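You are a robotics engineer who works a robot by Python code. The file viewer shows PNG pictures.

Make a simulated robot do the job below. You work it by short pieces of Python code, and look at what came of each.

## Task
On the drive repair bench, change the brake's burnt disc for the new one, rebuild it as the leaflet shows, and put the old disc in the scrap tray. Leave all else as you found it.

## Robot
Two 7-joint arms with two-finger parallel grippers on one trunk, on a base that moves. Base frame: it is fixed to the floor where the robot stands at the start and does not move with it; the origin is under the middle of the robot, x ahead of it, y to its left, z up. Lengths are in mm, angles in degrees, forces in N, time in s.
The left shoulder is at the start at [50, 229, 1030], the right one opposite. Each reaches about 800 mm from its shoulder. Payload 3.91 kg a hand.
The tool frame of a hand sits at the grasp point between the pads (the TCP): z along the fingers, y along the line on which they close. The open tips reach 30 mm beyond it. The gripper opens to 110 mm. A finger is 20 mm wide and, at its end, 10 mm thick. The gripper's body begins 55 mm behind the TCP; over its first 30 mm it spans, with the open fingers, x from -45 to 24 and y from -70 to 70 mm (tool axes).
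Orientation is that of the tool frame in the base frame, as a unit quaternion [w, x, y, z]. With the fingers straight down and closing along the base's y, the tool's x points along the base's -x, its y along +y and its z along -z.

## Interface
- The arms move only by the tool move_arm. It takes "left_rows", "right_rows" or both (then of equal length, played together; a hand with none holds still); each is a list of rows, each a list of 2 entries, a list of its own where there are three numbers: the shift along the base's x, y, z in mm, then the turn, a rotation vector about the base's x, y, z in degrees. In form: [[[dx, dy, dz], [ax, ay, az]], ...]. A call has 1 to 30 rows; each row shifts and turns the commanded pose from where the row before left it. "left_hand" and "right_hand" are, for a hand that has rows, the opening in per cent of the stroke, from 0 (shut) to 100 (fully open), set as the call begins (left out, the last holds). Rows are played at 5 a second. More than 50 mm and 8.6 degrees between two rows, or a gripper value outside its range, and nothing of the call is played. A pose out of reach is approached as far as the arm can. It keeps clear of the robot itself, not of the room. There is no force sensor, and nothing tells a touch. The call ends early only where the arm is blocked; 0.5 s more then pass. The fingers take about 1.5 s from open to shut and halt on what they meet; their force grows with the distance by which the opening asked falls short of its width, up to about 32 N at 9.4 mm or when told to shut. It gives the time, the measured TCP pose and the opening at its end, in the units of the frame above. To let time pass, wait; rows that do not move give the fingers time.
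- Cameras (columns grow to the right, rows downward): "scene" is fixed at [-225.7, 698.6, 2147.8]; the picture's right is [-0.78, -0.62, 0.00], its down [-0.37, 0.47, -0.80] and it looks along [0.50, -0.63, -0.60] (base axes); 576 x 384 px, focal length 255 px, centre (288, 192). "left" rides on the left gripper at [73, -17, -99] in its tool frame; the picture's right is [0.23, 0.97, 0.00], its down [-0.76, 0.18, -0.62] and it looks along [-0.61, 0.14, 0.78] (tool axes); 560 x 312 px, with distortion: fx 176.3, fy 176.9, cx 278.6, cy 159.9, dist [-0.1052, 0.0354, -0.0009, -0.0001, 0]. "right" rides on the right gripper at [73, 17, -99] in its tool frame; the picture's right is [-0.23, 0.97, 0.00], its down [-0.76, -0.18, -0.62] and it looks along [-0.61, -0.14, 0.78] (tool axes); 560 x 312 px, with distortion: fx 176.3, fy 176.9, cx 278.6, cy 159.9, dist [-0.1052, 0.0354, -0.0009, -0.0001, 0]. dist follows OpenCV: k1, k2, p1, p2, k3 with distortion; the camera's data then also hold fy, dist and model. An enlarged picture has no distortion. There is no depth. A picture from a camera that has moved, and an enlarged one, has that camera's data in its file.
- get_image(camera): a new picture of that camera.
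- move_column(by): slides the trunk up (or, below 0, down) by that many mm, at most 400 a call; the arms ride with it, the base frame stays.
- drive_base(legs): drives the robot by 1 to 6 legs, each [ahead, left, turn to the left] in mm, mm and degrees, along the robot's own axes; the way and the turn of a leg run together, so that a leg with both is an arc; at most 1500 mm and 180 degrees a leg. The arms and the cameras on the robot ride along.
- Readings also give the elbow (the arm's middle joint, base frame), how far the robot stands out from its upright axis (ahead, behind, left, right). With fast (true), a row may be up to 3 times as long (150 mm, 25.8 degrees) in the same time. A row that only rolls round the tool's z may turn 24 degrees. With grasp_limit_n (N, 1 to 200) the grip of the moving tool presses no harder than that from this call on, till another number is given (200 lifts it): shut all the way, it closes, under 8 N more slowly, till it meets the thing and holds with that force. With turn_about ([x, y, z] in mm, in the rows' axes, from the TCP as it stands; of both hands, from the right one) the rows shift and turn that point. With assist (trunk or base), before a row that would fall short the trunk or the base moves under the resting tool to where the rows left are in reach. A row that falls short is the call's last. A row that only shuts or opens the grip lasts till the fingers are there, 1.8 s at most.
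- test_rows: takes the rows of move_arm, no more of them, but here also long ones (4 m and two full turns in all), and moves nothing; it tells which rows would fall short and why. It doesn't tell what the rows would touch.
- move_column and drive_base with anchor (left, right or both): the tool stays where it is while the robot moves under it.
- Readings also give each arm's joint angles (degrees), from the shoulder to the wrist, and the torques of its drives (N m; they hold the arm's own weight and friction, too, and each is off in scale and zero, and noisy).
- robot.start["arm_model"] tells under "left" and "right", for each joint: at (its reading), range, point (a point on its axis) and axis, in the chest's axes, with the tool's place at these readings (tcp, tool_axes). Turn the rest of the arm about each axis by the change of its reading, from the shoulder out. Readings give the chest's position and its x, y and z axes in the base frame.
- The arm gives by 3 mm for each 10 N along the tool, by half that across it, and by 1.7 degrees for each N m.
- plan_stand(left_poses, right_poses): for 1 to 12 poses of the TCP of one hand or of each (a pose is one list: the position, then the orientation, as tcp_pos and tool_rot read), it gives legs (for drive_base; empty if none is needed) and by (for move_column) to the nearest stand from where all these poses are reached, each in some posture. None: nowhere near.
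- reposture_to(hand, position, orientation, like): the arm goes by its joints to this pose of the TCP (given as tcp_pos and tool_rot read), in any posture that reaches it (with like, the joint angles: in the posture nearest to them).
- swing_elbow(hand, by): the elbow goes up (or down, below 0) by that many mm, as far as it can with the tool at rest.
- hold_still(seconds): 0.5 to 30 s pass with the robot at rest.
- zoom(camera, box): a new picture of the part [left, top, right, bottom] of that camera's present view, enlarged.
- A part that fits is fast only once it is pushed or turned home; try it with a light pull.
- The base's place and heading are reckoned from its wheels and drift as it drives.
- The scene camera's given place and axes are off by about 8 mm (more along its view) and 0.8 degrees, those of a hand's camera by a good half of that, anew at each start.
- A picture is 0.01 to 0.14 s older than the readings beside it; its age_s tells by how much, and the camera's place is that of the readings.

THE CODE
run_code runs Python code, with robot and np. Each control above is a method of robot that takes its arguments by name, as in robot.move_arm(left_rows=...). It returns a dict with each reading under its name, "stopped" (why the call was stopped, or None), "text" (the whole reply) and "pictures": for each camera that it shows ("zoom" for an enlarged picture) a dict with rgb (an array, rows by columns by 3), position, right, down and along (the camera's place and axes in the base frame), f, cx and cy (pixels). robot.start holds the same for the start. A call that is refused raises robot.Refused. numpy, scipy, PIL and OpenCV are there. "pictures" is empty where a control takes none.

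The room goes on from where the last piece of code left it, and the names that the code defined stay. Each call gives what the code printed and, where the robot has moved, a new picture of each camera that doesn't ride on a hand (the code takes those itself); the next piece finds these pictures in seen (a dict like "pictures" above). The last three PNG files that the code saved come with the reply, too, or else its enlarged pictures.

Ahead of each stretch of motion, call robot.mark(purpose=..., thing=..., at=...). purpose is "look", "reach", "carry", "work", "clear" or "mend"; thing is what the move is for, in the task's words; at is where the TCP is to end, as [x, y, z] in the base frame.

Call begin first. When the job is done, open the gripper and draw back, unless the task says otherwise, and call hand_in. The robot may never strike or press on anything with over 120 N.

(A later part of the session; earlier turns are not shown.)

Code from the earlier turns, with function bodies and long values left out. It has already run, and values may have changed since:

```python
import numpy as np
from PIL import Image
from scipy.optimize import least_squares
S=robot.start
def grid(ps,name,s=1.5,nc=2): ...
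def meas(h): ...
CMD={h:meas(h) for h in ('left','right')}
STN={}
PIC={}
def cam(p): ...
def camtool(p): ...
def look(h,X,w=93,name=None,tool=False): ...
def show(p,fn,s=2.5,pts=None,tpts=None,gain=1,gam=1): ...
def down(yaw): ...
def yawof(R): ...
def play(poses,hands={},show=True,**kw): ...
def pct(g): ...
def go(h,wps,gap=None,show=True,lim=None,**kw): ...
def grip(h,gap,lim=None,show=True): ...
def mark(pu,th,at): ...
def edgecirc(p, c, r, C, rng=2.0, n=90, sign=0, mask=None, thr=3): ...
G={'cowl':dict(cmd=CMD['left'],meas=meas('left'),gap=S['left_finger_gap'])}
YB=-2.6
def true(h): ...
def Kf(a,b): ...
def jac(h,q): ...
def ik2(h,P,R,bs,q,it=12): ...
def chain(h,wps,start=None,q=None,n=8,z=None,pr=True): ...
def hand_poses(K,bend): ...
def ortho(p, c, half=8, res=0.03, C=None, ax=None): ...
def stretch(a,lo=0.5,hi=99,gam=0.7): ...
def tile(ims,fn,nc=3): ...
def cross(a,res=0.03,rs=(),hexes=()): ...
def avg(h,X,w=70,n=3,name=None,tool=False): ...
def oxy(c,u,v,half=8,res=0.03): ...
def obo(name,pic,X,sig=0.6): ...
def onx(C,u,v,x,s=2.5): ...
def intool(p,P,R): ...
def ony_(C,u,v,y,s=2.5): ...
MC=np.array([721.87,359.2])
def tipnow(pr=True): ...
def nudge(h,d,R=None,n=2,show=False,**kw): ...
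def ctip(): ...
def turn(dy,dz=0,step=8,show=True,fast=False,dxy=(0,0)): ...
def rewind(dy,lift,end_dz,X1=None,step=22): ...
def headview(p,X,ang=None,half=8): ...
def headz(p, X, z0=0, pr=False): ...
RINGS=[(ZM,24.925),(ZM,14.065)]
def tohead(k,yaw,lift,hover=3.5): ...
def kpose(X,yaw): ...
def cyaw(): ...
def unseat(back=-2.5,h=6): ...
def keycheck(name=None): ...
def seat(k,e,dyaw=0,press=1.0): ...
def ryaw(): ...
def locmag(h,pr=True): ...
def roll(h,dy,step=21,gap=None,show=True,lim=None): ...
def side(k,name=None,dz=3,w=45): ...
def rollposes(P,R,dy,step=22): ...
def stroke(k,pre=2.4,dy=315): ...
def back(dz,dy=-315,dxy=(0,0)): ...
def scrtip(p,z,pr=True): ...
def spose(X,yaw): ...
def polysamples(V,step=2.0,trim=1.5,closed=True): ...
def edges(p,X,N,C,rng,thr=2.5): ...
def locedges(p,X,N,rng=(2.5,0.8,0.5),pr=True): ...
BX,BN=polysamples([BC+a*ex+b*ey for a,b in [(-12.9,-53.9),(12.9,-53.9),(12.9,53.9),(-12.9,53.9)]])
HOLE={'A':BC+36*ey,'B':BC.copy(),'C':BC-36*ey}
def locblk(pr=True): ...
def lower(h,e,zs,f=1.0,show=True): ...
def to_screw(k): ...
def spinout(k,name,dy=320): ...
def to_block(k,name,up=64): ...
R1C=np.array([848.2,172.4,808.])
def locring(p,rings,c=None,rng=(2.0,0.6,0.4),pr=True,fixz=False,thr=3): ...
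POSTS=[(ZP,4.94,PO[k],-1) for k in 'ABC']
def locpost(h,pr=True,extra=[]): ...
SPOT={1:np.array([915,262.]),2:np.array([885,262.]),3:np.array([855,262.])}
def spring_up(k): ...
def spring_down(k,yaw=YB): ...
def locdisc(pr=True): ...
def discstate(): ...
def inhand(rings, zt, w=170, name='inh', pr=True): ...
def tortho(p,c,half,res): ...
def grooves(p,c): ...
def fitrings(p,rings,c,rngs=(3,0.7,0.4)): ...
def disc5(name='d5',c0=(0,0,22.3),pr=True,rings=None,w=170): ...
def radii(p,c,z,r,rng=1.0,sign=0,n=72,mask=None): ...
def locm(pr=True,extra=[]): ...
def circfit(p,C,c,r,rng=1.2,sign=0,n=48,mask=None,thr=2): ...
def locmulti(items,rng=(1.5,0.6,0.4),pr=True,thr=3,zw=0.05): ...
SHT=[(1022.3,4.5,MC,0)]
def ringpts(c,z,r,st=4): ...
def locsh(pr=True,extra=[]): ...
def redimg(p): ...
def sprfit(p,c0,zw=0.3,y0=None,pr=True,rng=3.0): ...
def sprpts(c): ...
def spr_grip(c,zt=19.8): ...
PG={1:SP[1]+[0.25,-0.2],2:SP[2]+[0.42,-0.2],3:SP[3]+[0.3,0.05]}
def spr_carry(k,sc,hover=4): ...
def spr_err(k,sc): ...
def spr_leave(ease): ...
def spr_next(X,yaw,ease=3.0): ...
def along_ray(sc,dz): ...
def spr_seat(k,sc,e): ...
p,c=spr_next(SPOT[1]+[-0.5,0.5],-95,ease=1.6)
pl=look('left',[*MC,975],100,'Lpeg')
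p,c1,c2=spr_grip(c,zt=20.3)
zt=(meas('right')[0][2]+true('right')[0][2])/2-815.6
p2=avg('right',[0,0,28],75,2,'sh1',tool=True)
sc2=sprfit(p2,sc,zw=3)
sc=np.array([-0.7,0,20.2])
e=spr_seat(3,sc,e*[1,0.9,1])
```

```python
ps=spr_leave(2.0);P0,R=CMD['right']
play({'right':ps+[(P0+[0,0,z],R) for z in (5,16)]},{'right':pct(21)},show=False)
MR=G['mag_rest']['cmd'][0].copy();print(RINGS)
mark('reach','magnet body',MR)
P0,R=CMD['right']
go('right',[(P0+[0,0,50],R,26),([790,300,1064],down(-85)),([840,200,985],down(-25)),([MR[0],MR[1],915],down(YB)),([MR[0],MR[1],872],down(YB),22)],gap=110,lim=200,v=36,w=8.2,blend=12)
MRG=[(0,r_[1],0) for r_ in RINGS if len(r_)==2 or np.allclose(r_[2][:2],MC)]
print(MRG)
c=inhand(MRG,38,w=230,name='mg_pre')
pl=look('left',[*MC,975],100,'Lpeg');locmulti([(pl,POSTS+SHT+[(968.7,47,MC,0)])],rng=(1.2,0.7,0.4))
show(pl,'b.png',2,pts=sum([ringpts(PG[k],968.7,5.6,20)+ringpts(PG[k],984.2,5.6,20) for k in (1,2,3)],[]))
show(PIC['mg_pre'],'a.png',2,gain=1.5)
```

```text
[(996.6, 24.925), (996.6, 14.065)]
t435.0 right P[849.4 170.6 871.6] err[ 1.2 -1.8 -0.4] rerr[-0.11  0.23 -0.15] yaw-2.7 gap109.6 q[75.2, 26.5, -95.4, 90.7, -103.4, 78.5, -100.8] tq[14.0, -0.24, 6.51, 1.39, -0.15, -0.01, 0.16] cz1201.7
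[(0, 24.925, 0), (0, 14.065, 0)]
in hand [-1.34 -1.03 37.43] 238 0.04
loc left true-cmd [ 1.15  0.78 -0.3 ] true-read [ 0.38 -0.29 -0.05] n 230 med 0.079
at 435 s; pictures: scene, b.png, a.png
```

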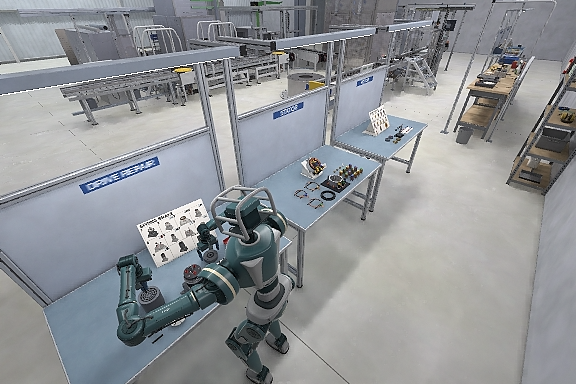

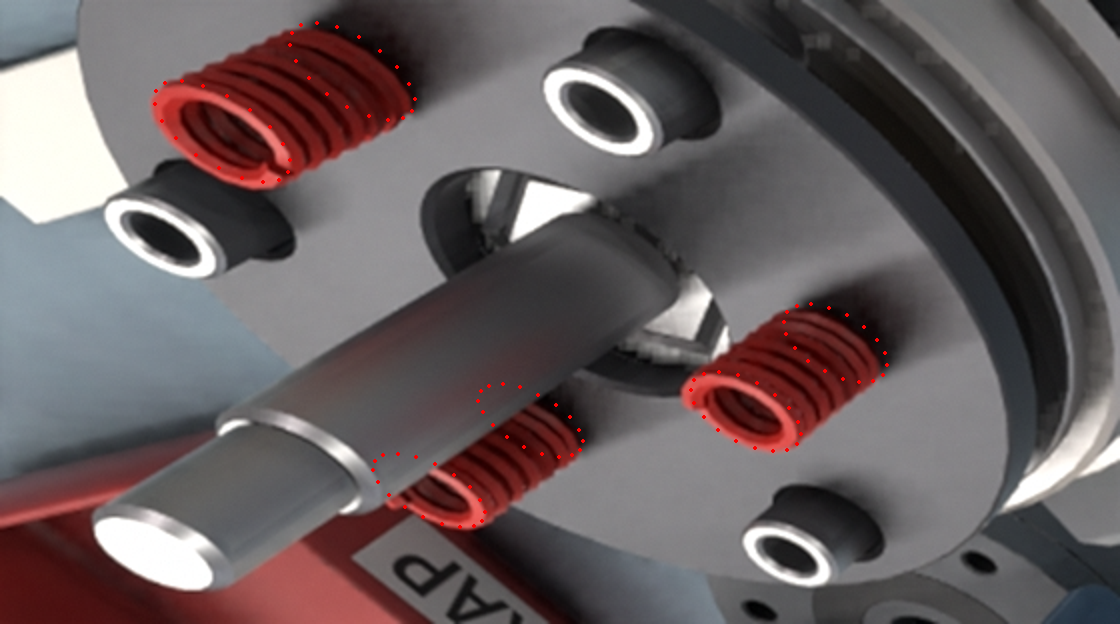

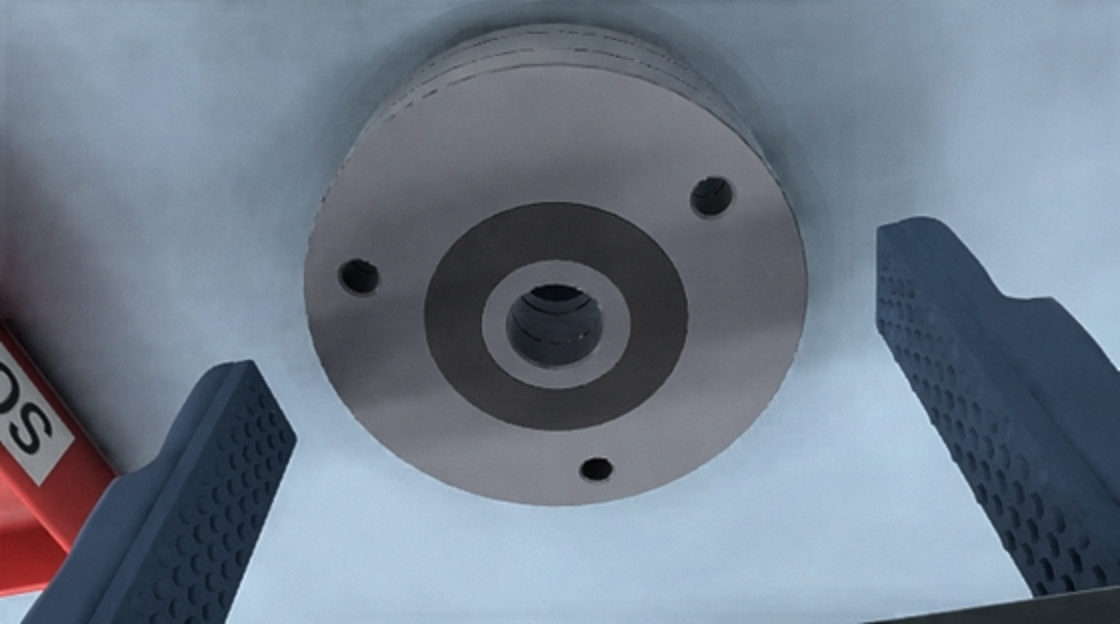

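```python
P0,R=CMD['right'];d=R@np.array([c[0],c[1],0])*0.8;dz=8.0-c[2]
mark('reach','magnet body',P0+d+[0,0,dz])
play({'right':[(P0+d*f+[0,0,dz*g],R) for f,g in ((0.7,0.15),(1,0.45),(1,0.75),(1,0.93),(1,1))]},show=False)
c=inhand(MRG,8.9,w=230,name='mg_pre2')
assert abs(c[0])<1.8 and abs(c[1])<2.5
grip('right',0,lim=200)
def magfit(name):
    x=disc5(name,(0,0,9),rings=MRG+[(0,46.9,0)],w=290,pr=False);p=PIC[name];C=camtool(p);A=[]
    for a in (180,60,300):
        h=x[:3]+37.03*np.array([np.cos(np.radians(a)),np.sin(np.radians(a)),0])
        r_=circfit(p,C,h,3.6,0.9,sign=1);A.append((np.degrees(np.arctan2(*(r_[0]-x[:3])[[1,0]]))-a+180)%360-180)
    print('mag in hand',x,'holes',np.round(A,2),round(np.mean(A),2));return x,np.mean(A)
x,a=magfit('mg_g')
P0,R=CMD['right']
mark('carry','magnet body',[*MC,1005.5])
play({'right':[(P0+[0,0,z],R) for z in (3,8,15)]})
x,a=magfit('mg_g2')
show(PIC['mg_g2'],'a.png',2,gain=1.5)
```

```text
in hand [0.38 0.73 9.29] 237 0.04
t437.5 right P[850.4 171.1 843.3] err[ 1.17 -0.43  0.73] rerr[ 0.    0.11 -0.26] yaw-2.9 gap93.5 q[72.6, 25.7, -96.7, 88.0, -105.4, 75.6, -101.9] tq[14.13, -0.31, 5.95, 0.89, -0.08, 0.06, 0.09] cz1201.7
mag in hand [0.14 0.06 9.17 0.02 0.05] holes [-0.36 -1.07  0.27] -0.39
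t438.6 right P[850.4 169.7 857.4] err[ 1.17 -1.83 -0.17] rerr[ 0.12  0.11 -0.15] yaw-2.7 gap93.5 q[73.9, 26.3, -96.0, 89.4, -104.5, 77.0, -101.5] tq[18.35, -0.86, 9.14, 2.15, 0.0, 0.15, 0.14] cz1202.2
mag in hand [0.19 0.07 9.12 0.02 0.06] holes [-0.35 -1.03  0.19] -0.4
at 439 s; pictures: scene, a.png
```

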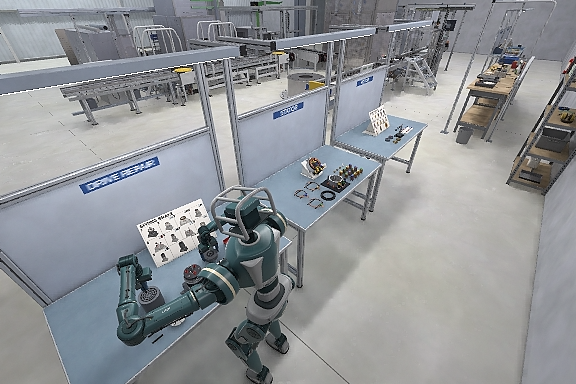

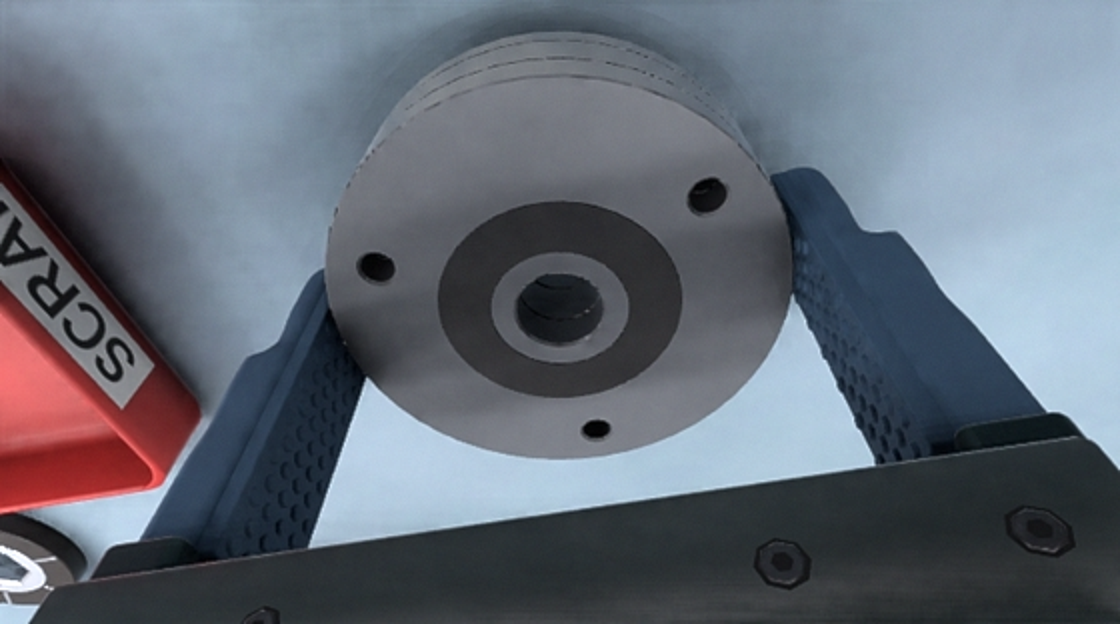

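```python
MGC=np.array([0.15,0.06,9.15]);Rm_=down(-2.8)
P0,R=CMD['right'];T=np.array([*MC,1064.0])-Rm_@np.array([MGC[0],MGC[1],0])+[0.2,1.0,0]
go('right',[(P0+[0,0,50],R,26),([825,215,1030],Rm_),([770,290,1076],Rm_),(T+[2,-3,9],Rm_,24),(T,Rm_,8)],v=30,blend=10)
p=look('right',[MC[0]-35,MC[1],965],150,'mg1');b=look('left',[*MC,1005],170,'Lmg1')
show(p,'a.png',2,gain=1.4,pts=ringpts(MC,968.7,47)+ringpts(MC,954.6,47));show(b,'b.png',2,gain=1.3)
```

```text
t442.3 right P[ 723.1  360.3 1065.9] err[0.88 0.17 1.9 ] rerr[ 0.01  0.23 -0.06] yaw-2.9 gap93.5 q[93.8, -5.1, -84.1, 85.4, -86.6, 95.7, -76.1] tq[16.45, 0.48, 9.96, -0.55, -0.06, -0.01, 0.17] cz1202.2
at 442 s; pictures: scene, a.png, b.png
```

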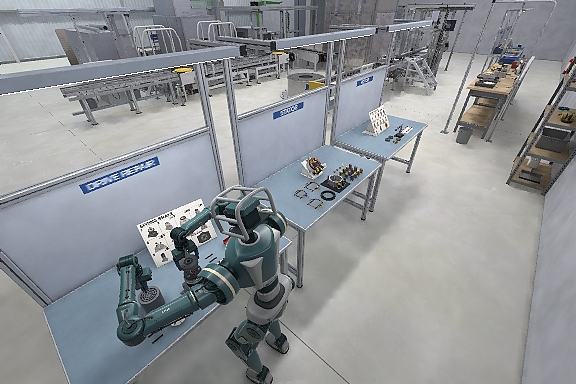

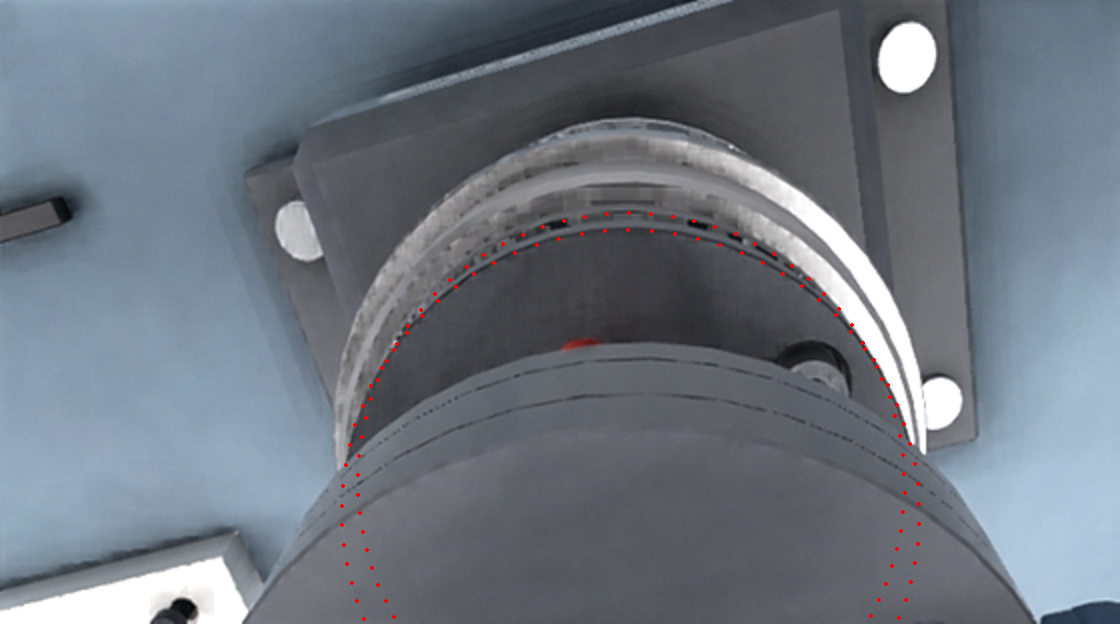

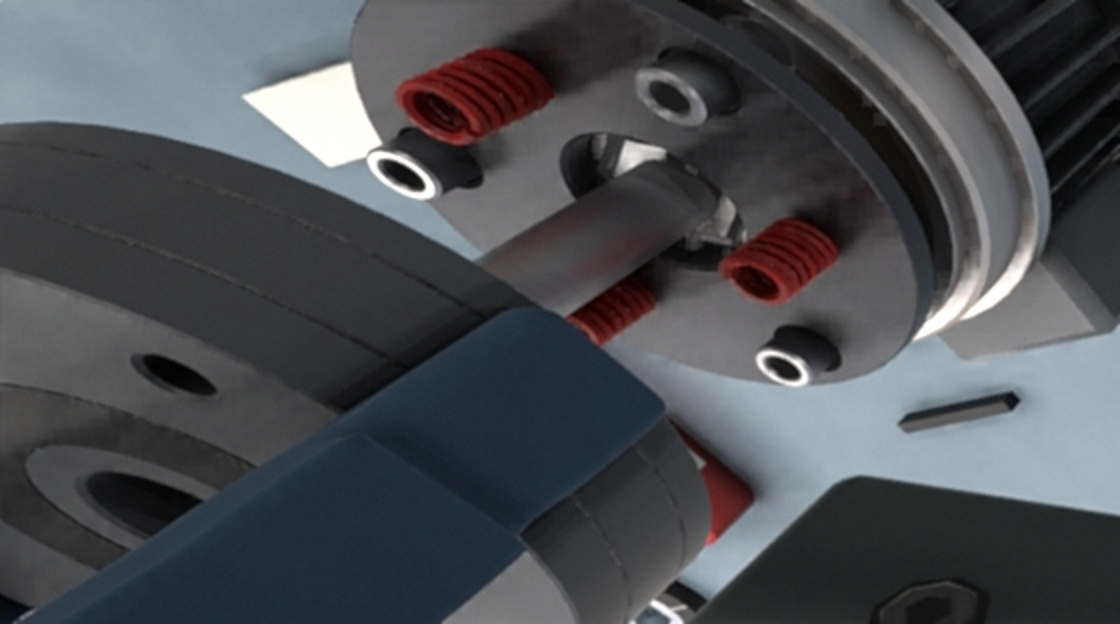

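```python
ACW=MC+[0.25,-0.1]
def magerr(pr=True):
    p=look('right',[MC[0]-30,MC[1],968],170,'mg1')
    Pb,Rb=locmulti([(p,[(968.7,46.97,ACW,1,lambda a:105<a<255)])],rng=(1.2,0.6,0.4),zw=1.0)
    Xr=Pb+Rb@MGC;print('right est',Xr-[*MC,0],'yaw',round(yawof(Rb),2))
    b=look('left',(Xr+[*MC,975])/2,170 if Xr[2]>1030 else 130,'Lmg1')
    locmulti([(b,[(968.7,46.97,ACW,0,lambda a:a<170 or a>330)]+(POSTS if Xr[2]>1040 else []))],rng=(1.0,0.6,0.4),zw=2.0)
    b2=look('left',Xr,110,'Lmg2');C=cam(b2);o=C['position'];c=Xr.copy()
    for rg in (1.5,0.7,0.5):
        D=[]
        for r in (14.065,24.925,46.9):
            E=edgecirc(b2,c,r,C,rg,n=120,thr=2.5)
            if len(E): D.append(np.c_[E-o,np.full(len(E),r)])
        D=np.vstack(D)
        def f(x):
            X=o+D[:,:3]*((x[2]-o[2])/D[:,2])[:,None];return np.r_[np.linalg.norm(X[:,:2]-x[:2],axis=1)-D[:,3],3*(x[1]-Xr[1])]
        so=least_squares(f,c,loss='cauchy',f_scale=0.1);c=so.x
    print('left est',c-[*MC,0],len(D),round(np.median(np.abs(so.fun)),3))
    return Xr,c
Xr,Xl=magerr()
show(PIC['mg1'],'a.png',2,gain=1.4,pts=ringpts(ACW,968.7,47));show(PIC['Lmg2'],'b.png',2,gain=1.5,pts=sum([ringpts(Xl,Xl[2],r,6) for r in (14.065,24.925,46.9)],[]))
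```

```text
loc right true-cmd [1.06 0.08 1.62] true-read [ 0.6  -0.44 -0.07] n 40 med 0.024
right est [   1.23    1.08 1056.47] yaw -2.83
loc left true-cmd [ 1.84  1.12 -0.67] true-read [ 0.71 -0.01  0.25] n 115 med 0.076
left est [   1.1     0.17 1056.07] 126 0.092
at 442 s; pictures: a.png, b.png
```

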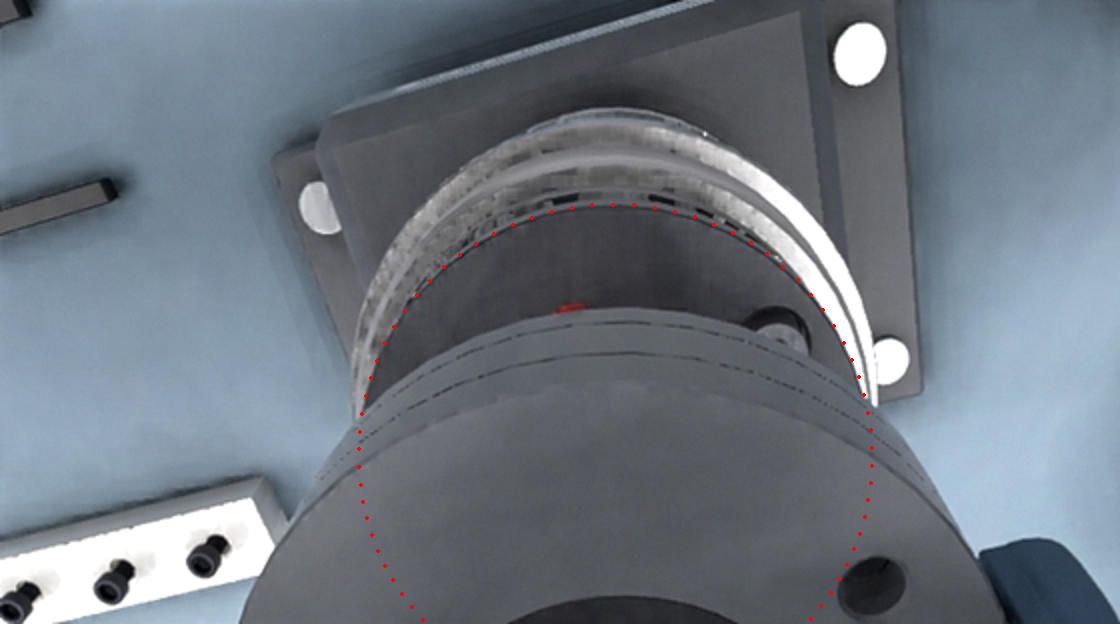

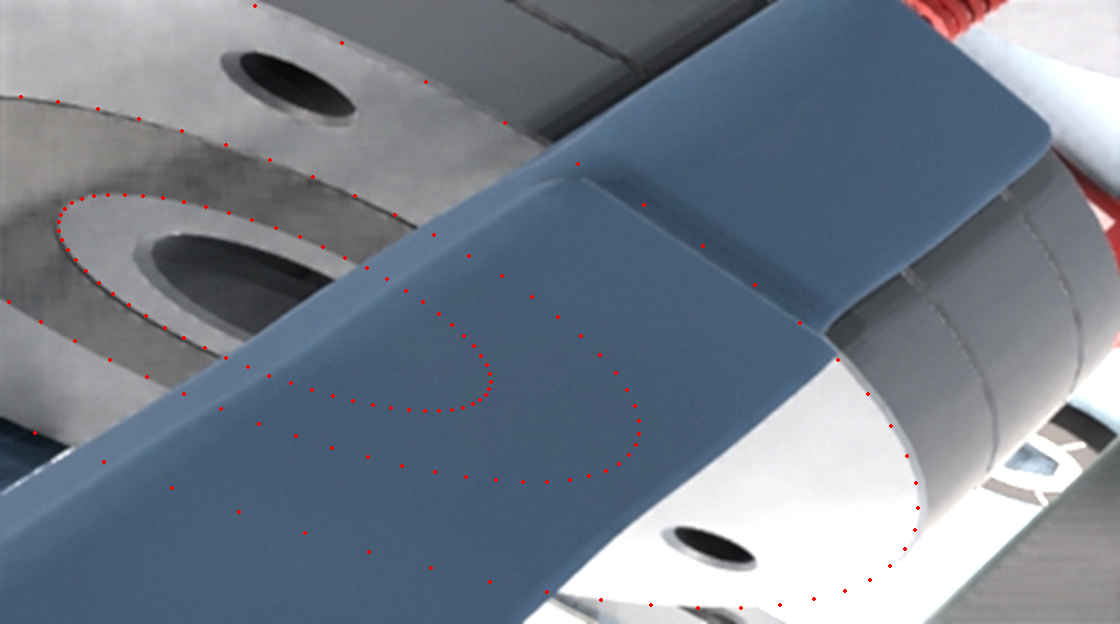

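```python
P0,R=CMD['right'];d=np.array([-0.5,-0.75,0])
mark('carry','magnet body',[*MC,1005.5])
play({'right':[(P0+d+[0,0,z],R) for z in (-2,-7,-13,-19,-25,-32,-38,-41)]})
Xr,Xl=magerr()
show(PIC['mg1'],'a.png',2,gain=1.4,pts=ringpts(ACW,968.7,47));show(PIC['Lmg1'],'b.png',2,gain=1.5,pts=sum([ringpts(Xl,Xl[2],r,6) for r in (14.065,24.925,46.9)],[])+ringpts(ACW,968.7,47))
```

```text
t444.4 right P[ 722.4  359.2 1022.6] err[ 0.68 -0.18 -0.4 ] rerr[ 0.01  0.23 -0.06] yaw-2.9 gap93.5 q[90.1, -4.8, -87.8, 86.6, -89.9, 92.1, -75.6] tq[17.07, -1.2, 10.35, -0.51, -0.01, 0.06, 0.08] cz1202.2
loc right true-cmd [0.2  0.33 0.26] true-read [-0.16  0.14 -0.09] n 37 med 0.038
right est [  -0.13    0.58 1014.11] yaw -2.87
loc left true-cmd [ 1.72  1.63 -0.7 ] true-read [0.6  0.51 0.22] n 32 med 0.055
left est [  -0.74    0.57 1014.79] 164 0.06
at 444 s; pictures: scene, a.png, b.png
```

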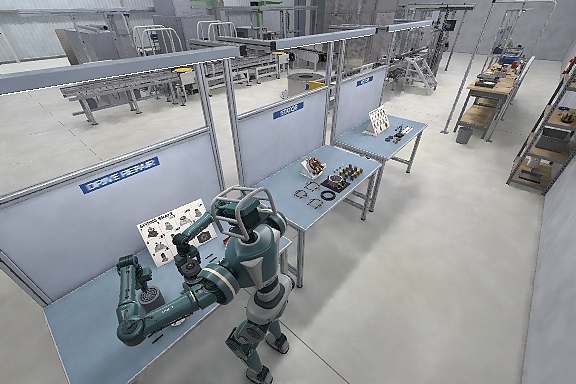

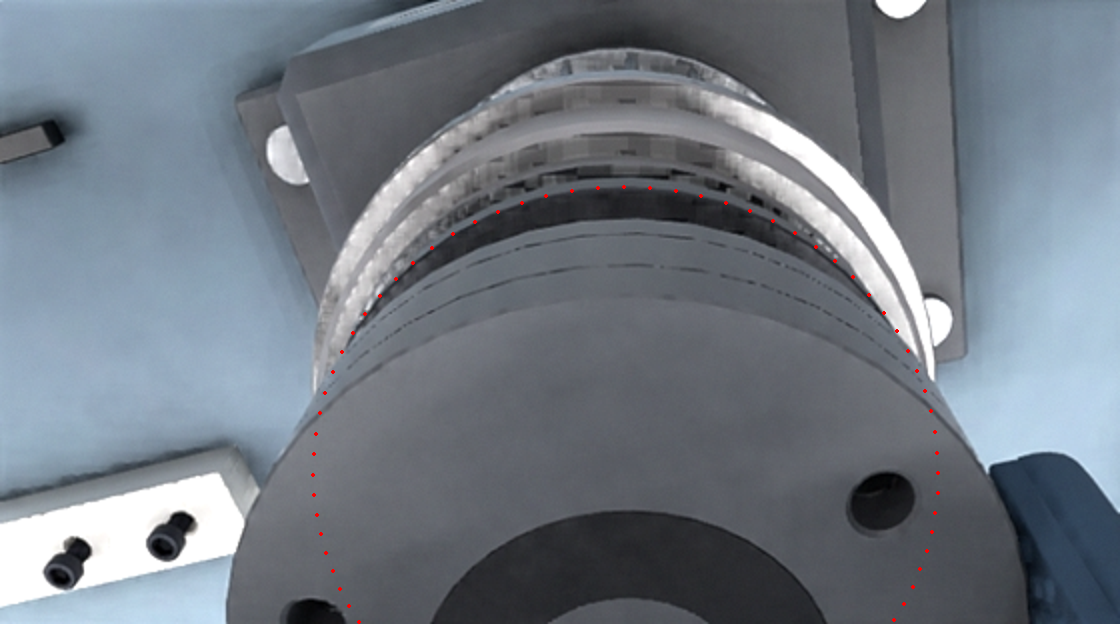

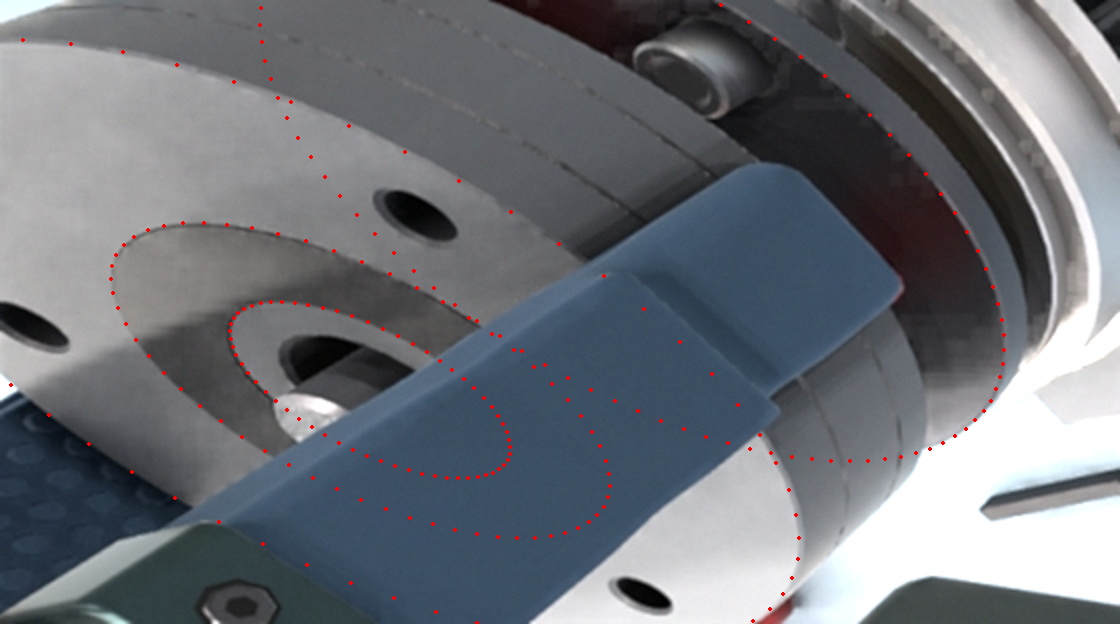

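```python
def locsh2(pr=True):
    ps_=look('right',[*MC,1018],70,'sh');pr_=look('right',[MC[0]-35,MC[1],960],190,'rim')
    Pb,Rb=locmulti([(ps_,SHT),(pr_,[(968.7,46.97,ACW,1,lambda a:125<a<235)])],pr=pr,rng=(1.2,0.6,0.4),zw=0.3)
    X=Pb+Rb@MGC;print('magnet top',X-[*MC,0],'yaw',round(yawof(Rb),2));return X
X=locsh2()
P0,R=CMD['right'];d=np.r_[0.8*(MC+[0.2,0]-X[:2]),0]
play({'right':[(P0+d+[0,0,z],R) for z in (-1,-3,-5,-7,-8.5)]})
X=locsh2();x,a=magfit('mg_g3')
```

```text
loc right true-cmd [0.08 0.57 1.  ] true-read [-0.28  0.38  0.64] n 76 med 0.047
magnet top [  -0.26    0.82 1014.85] yaw -2.87
t445.7 right P[ 722.2  358.4 1015.3] err[ 0.12 -0.33  0.8 ] rerr[ 0.01  0.23 -0.06] yaw-2.9 gap93.5 q[89.3, -4.5, -88.6, 87.0, -90.7, 91.3, -75.6] tq[16.38, -1.34, 10.02, -0.43, -0.18, -0.07, 0.1] cz1202.2
loc right true-cmd [-0.04 -0.37  1.11] true-read [ 0.05 -0.17  0.51] n 68 med 0.046
magnet top [  -0.01   -0.77 1006.46] yaw -2.84
mag in hand [ 0.24  0.08  9.06 -0.01  0.14] holes [-0.5  -0.98  0.28] -0.4
at 446 s; pictures: scene, 1147_zoom.png, 1149_zoom.png, 1151_zoom.png
```

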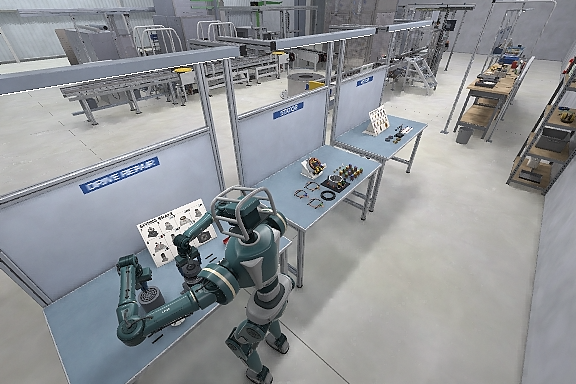

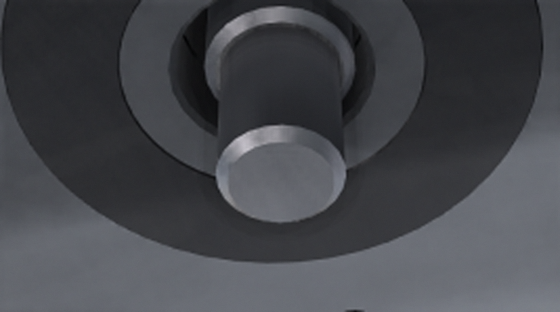

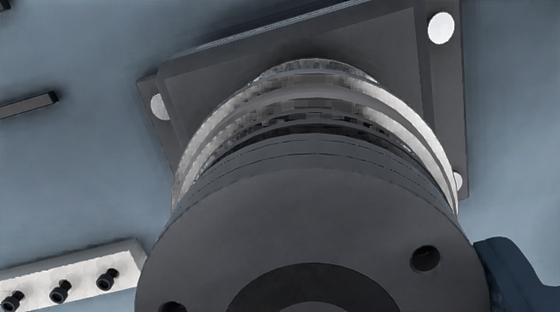

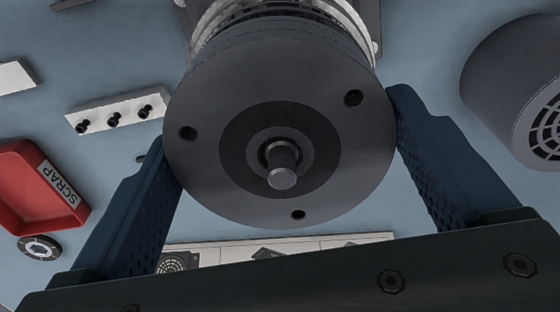

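```python
P0,R=CMD['right'];d=np.array([0.05,0.3,0])
mark('work','magnet body',[*MC,1005.7])
play({'right':[(P0+d+[0,0,z],R) for z in (-1,-2.5,-4.2,-6)]})
X=locsh2()
assert X[2]<1001.6
P0,R=CMD['right']
play({'right':[(P0+[0,0,z],R) for z in (-1.5,-3.5,-5.5,-7.5,-9)]})
X=locsh2();x,a=magfit('mg_g4')
b=look('left',[*MC,980],120,'Lmg3')
locmulti([(b,[(968.7,46.97,ACW,0,lambda a:40<a<150),(954.6,47,MC,0,lambda a:40<a<150)]+SHT)],rng=(1.0,0.6,0.4),zw=2.0)
show(b,'b.png',2,gain=1.5,pts=sum([ringpts(MC,996.6,r,6) for r in (14.065,24.925,46.9)],[])+ringpts(ACW,968.7,47))
show(PIC['Lmag'],'a.png',2,gain=1.5,pts=sum([ringpts(MC,996.6,r,6) for r in (14.065,24.925,46.9)],[])+ringpts(MC,968.7,47))
```

```text
t447.0 right P[ 722.7  359.6 1008.7] err[0.57 0.57 0.2 ] rerr[ 0.01  0.23 -0.06] yaw-2.9 gap93.5 q[88.8, -4.6, -89.2, 86.7, -91.2, 90.8, -75.7] tq[16.79, -0.48, 10.25, 0.27, -0.03, -0.02, 0.16] cz1202.2
loc right true-cmd [0.13 0.37 0.75] true-read [-0.49 -0.49  0.73] n 70 med 0.067
magnet top [   0.21    0.26 1000.1 ] yaw -2.81
t448.2 right P[ 723.4  359.5 1005.8] err[1.27 0.47 6.3 ] rerr[ 0.01  0.23 -0.06] yaw-2.9 gap93.5 q[88.4, -4.6, -89.5, 86.6, -91.5, 90.5, -75.8] tq[11.96, -2.52, 6.57, 0.1, 0.4, -0.18, 0.11] cz1201.3
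loc right true-cmd [0.68 0.08 6.12] true-read [ 0.02 -0.42  0.06] n 71 med 0.045
magnet top [  0.77  -0.02 996.47] yaw -2.83
mag in hand [0.19 0.07 9.07 0.01 0.24] holes [-0.48 -0.95  0.29] -0.38
loc left true-cmd [ 1.99  1.31 -0.52] true-read [0.69 0.24 0.4 ] n 50 med 0.063
at 448 s; pictures: scene, b.png, a.png
```

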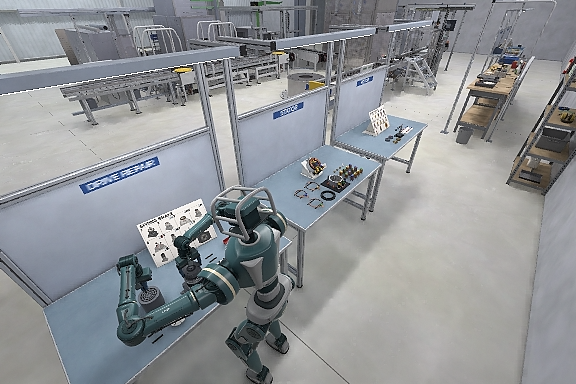

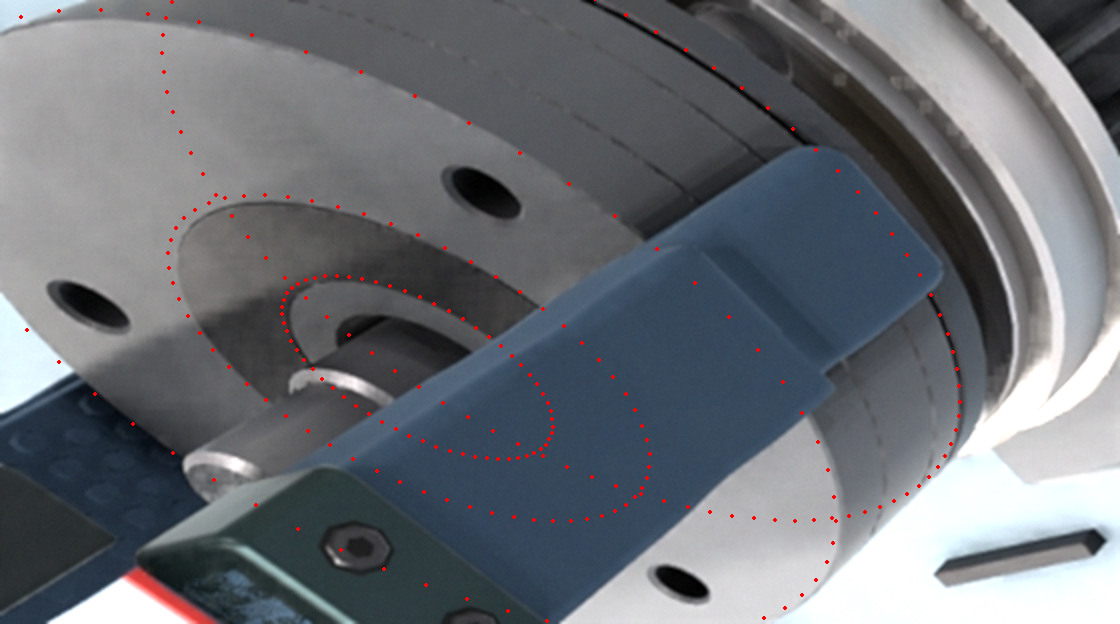

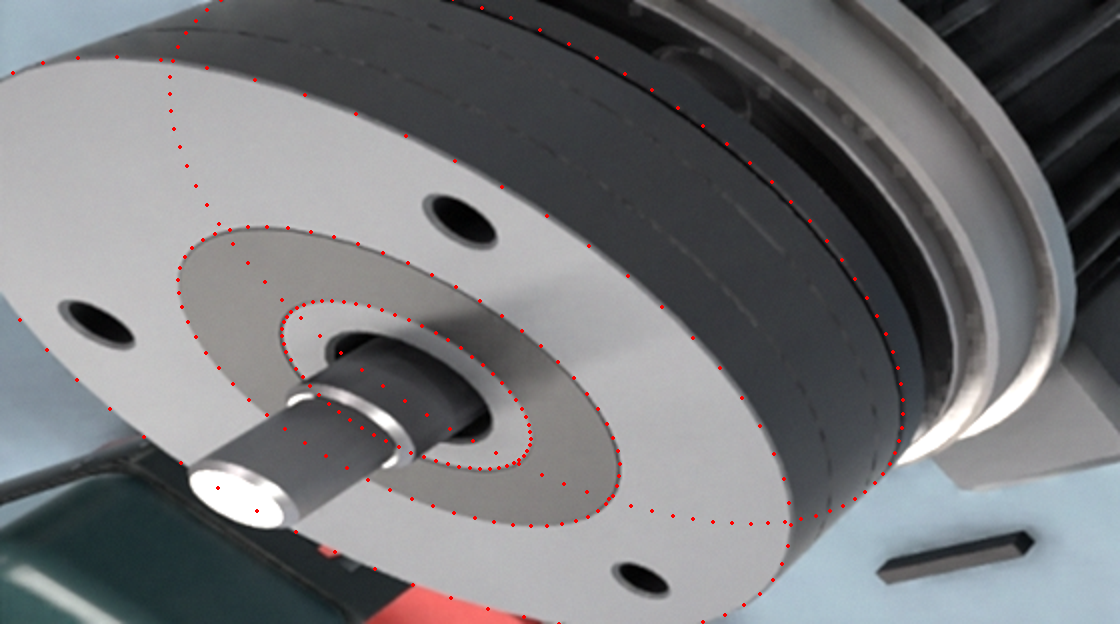

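```python
P0,R=CMD['right']
mark('work','magnet body',[*MC,1005.7])
play({'right':[(P0+[dx,0,z],R) for dx,z in ((-0.4,3),(-0.8,5.0),(-0.8,4),(-0.8,2.4))]})
X=locsh2()
b2=look('left',[*MC,1003],75,'Lmg2')
Image.fromarray(np.hstack([cross(np.clip(ortho(PIC['sh'],[*MC,996.6],16,0.05)*2,0,255).astype(np.uint8),0.05,rs=(14.065,)),cross(np.clip(ortho(PIC['sh'],[*MC,1022.3],16,0.05)*2,0,255).astype(np.uint8),0.05,rs=(4.5,))])).save('a.png')
```

```text
t449.2 right P[ 722.4  359.9 1005.3] err[1.07 0.87 3.4 ] rerr[-0.11  0.23 -0.06] yaw-2.9 gap93.5 q[88.5, -4.6, -89.6, 86.8, -91.5, 90.5, -75.6] tq[13.49, -2.3, 7.71, 0.51, 0.32, -0.19, 0.11] cz1201.2
loc right true-cmd [-0.71  0.38  5.14] true-read [-1.15 -0.25  1.64] n 56 med 0.047
magnet top [ -1.43   0.26 997.89] yaw -2.83
at 449 s; pictures: scene, a.png
```

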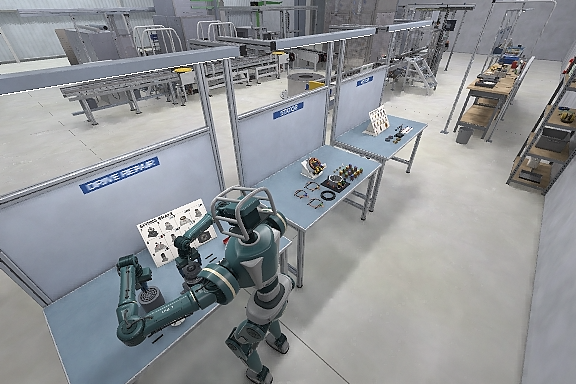

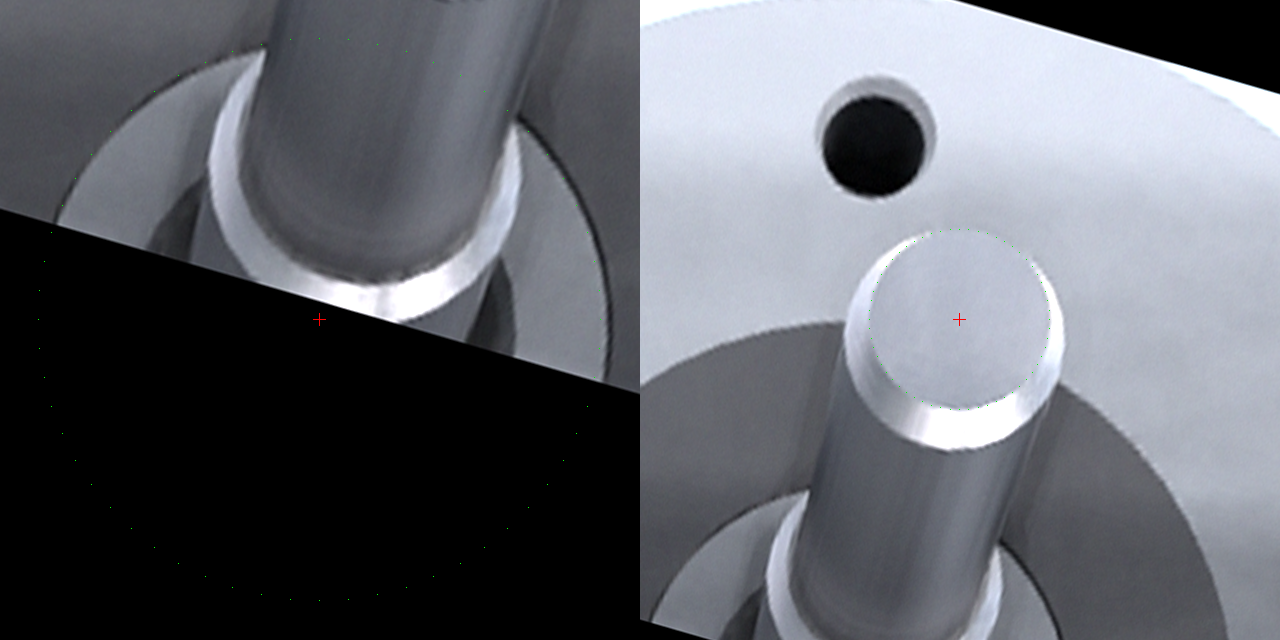

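```python
def shaft_vs_mag(h):
    P,R=meas(h);s=None
    p=look(h,[*MC,1002],150 if h=='right' else 100,'mag');s=STN[p['key']];s['Pb']=s['P'].copy()
    locring(p,RINGS+[(996.6,46.9)],pr=True)
    q=look(h,[*MC,1020],60 if h=='right' else 47,'sh')
    r=circfit(q,cam(q),[*MC,1022.3],4.5,1.0);print(h,'shaft - magnet',r[0]-[*MC,0],r[1:]);return q
q=shaft_vs_mag('right');q2=shaft_vs_mag('left')
for nm in ('mag_grip','Lmag'):
    p=PIC[nm];locring(p,RINGS+[(996.6,46.9)],pr=False);r=circfit(p,cam(p),[*MC,1022.3],4.5,1.0);print(nm,'orig shaft - magnet',r[0]-[*MC,0],r[1:])
Image.fromarray(np.hstack([cross(np.clip(ortho(x,[*MC,1022.3],10,0.04)*1.3,0,255).astype(np.uint8),0.04,rs=(4.5,)) for x in (q,q2,PIC['mag_grip'])])).save('a.png')
```

```text
loc right true-cmd [0.63 0.21 3.87] true-read [ 0.2  -0.43  0.37] n 276 med 0.048
right shaft - magnet [   0.16    0.21 1022.3 ] (np.float64(4.488093769284304), 40, np.float64(0.031506795904980844))
loc left true-cmd [2.06 2.74 0.31] true-read [0.77 1.67 1.23] n 148 med 0.048
left shaft - magnet [   0.76    0.35 1022.3 ] (np.float64(4.7690935640124055), 14, np.float64(0.026773796530837224))
mag_grip orig shaft - magnet [   0.04    0.09 1022.3 ] (np.float64(4.659933270183427), 28, np.float64(0.0819651424563026))
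Lmag orig shaft - magnet [  -0.08    0.47 1022.3 ] (np.float64(4.577502677410976), 45, np.float64(0.03406170290505983))
at 449 s; pictures: a.png
```

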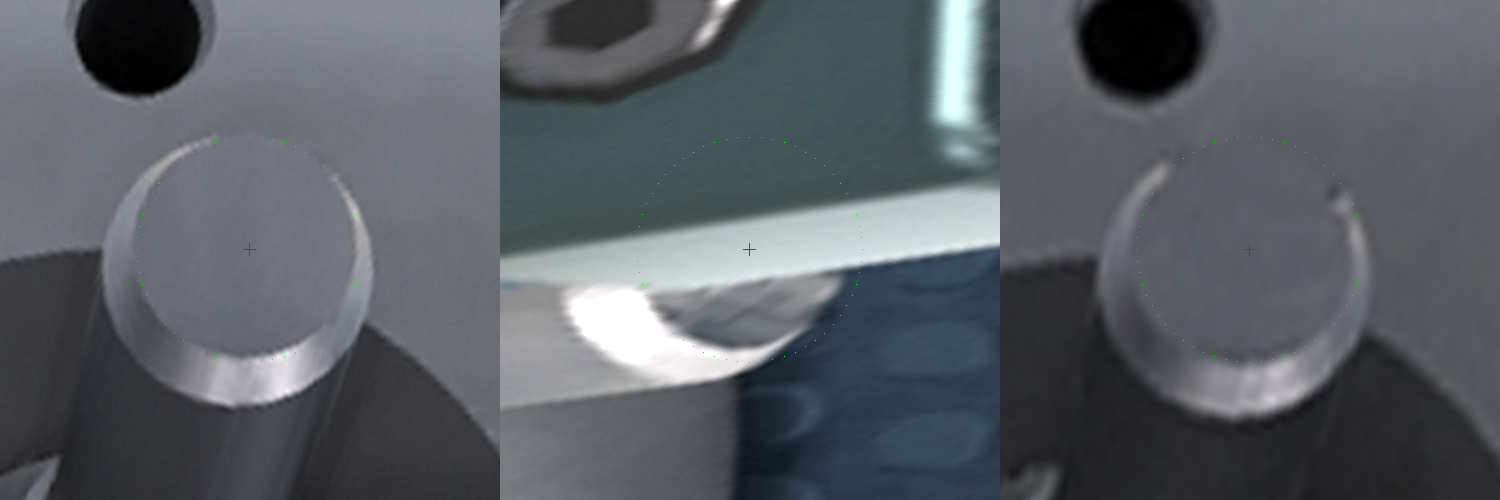

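```python
pl=look('left',[758,171,828],60,'Lblk');pr_=look('right',[758,171,828],110,'Rblk')
try: locedges(pr_,BX,BN)
except Exception as ex: print(ex)
ims=[]
for x in (PIC['blk3'],pr_):
    ims.append(np.hstack([cross(stretch(ortho(x,[*HOLE[k][:2],836.3],9,0.04),hi=60,gam=.8),0.04,rs=(5,)) for k in 'ABC']))
    print(cam(x)['position'])
Image.fromarray(np.vstack(ims)).save('a.png')
grid([pl,pr_],'b.png',1.6,2)
```

```text
loc right true-cmd [ 0.87 -0.14  3.24] true-read [ 0.43 -0.77 -0.26] n 119 med 0.08
[678.93 154.31 977.26]
[ 646.86  381.09 1099.8 ]
at 449 s; pictures: a.png, b.png
```

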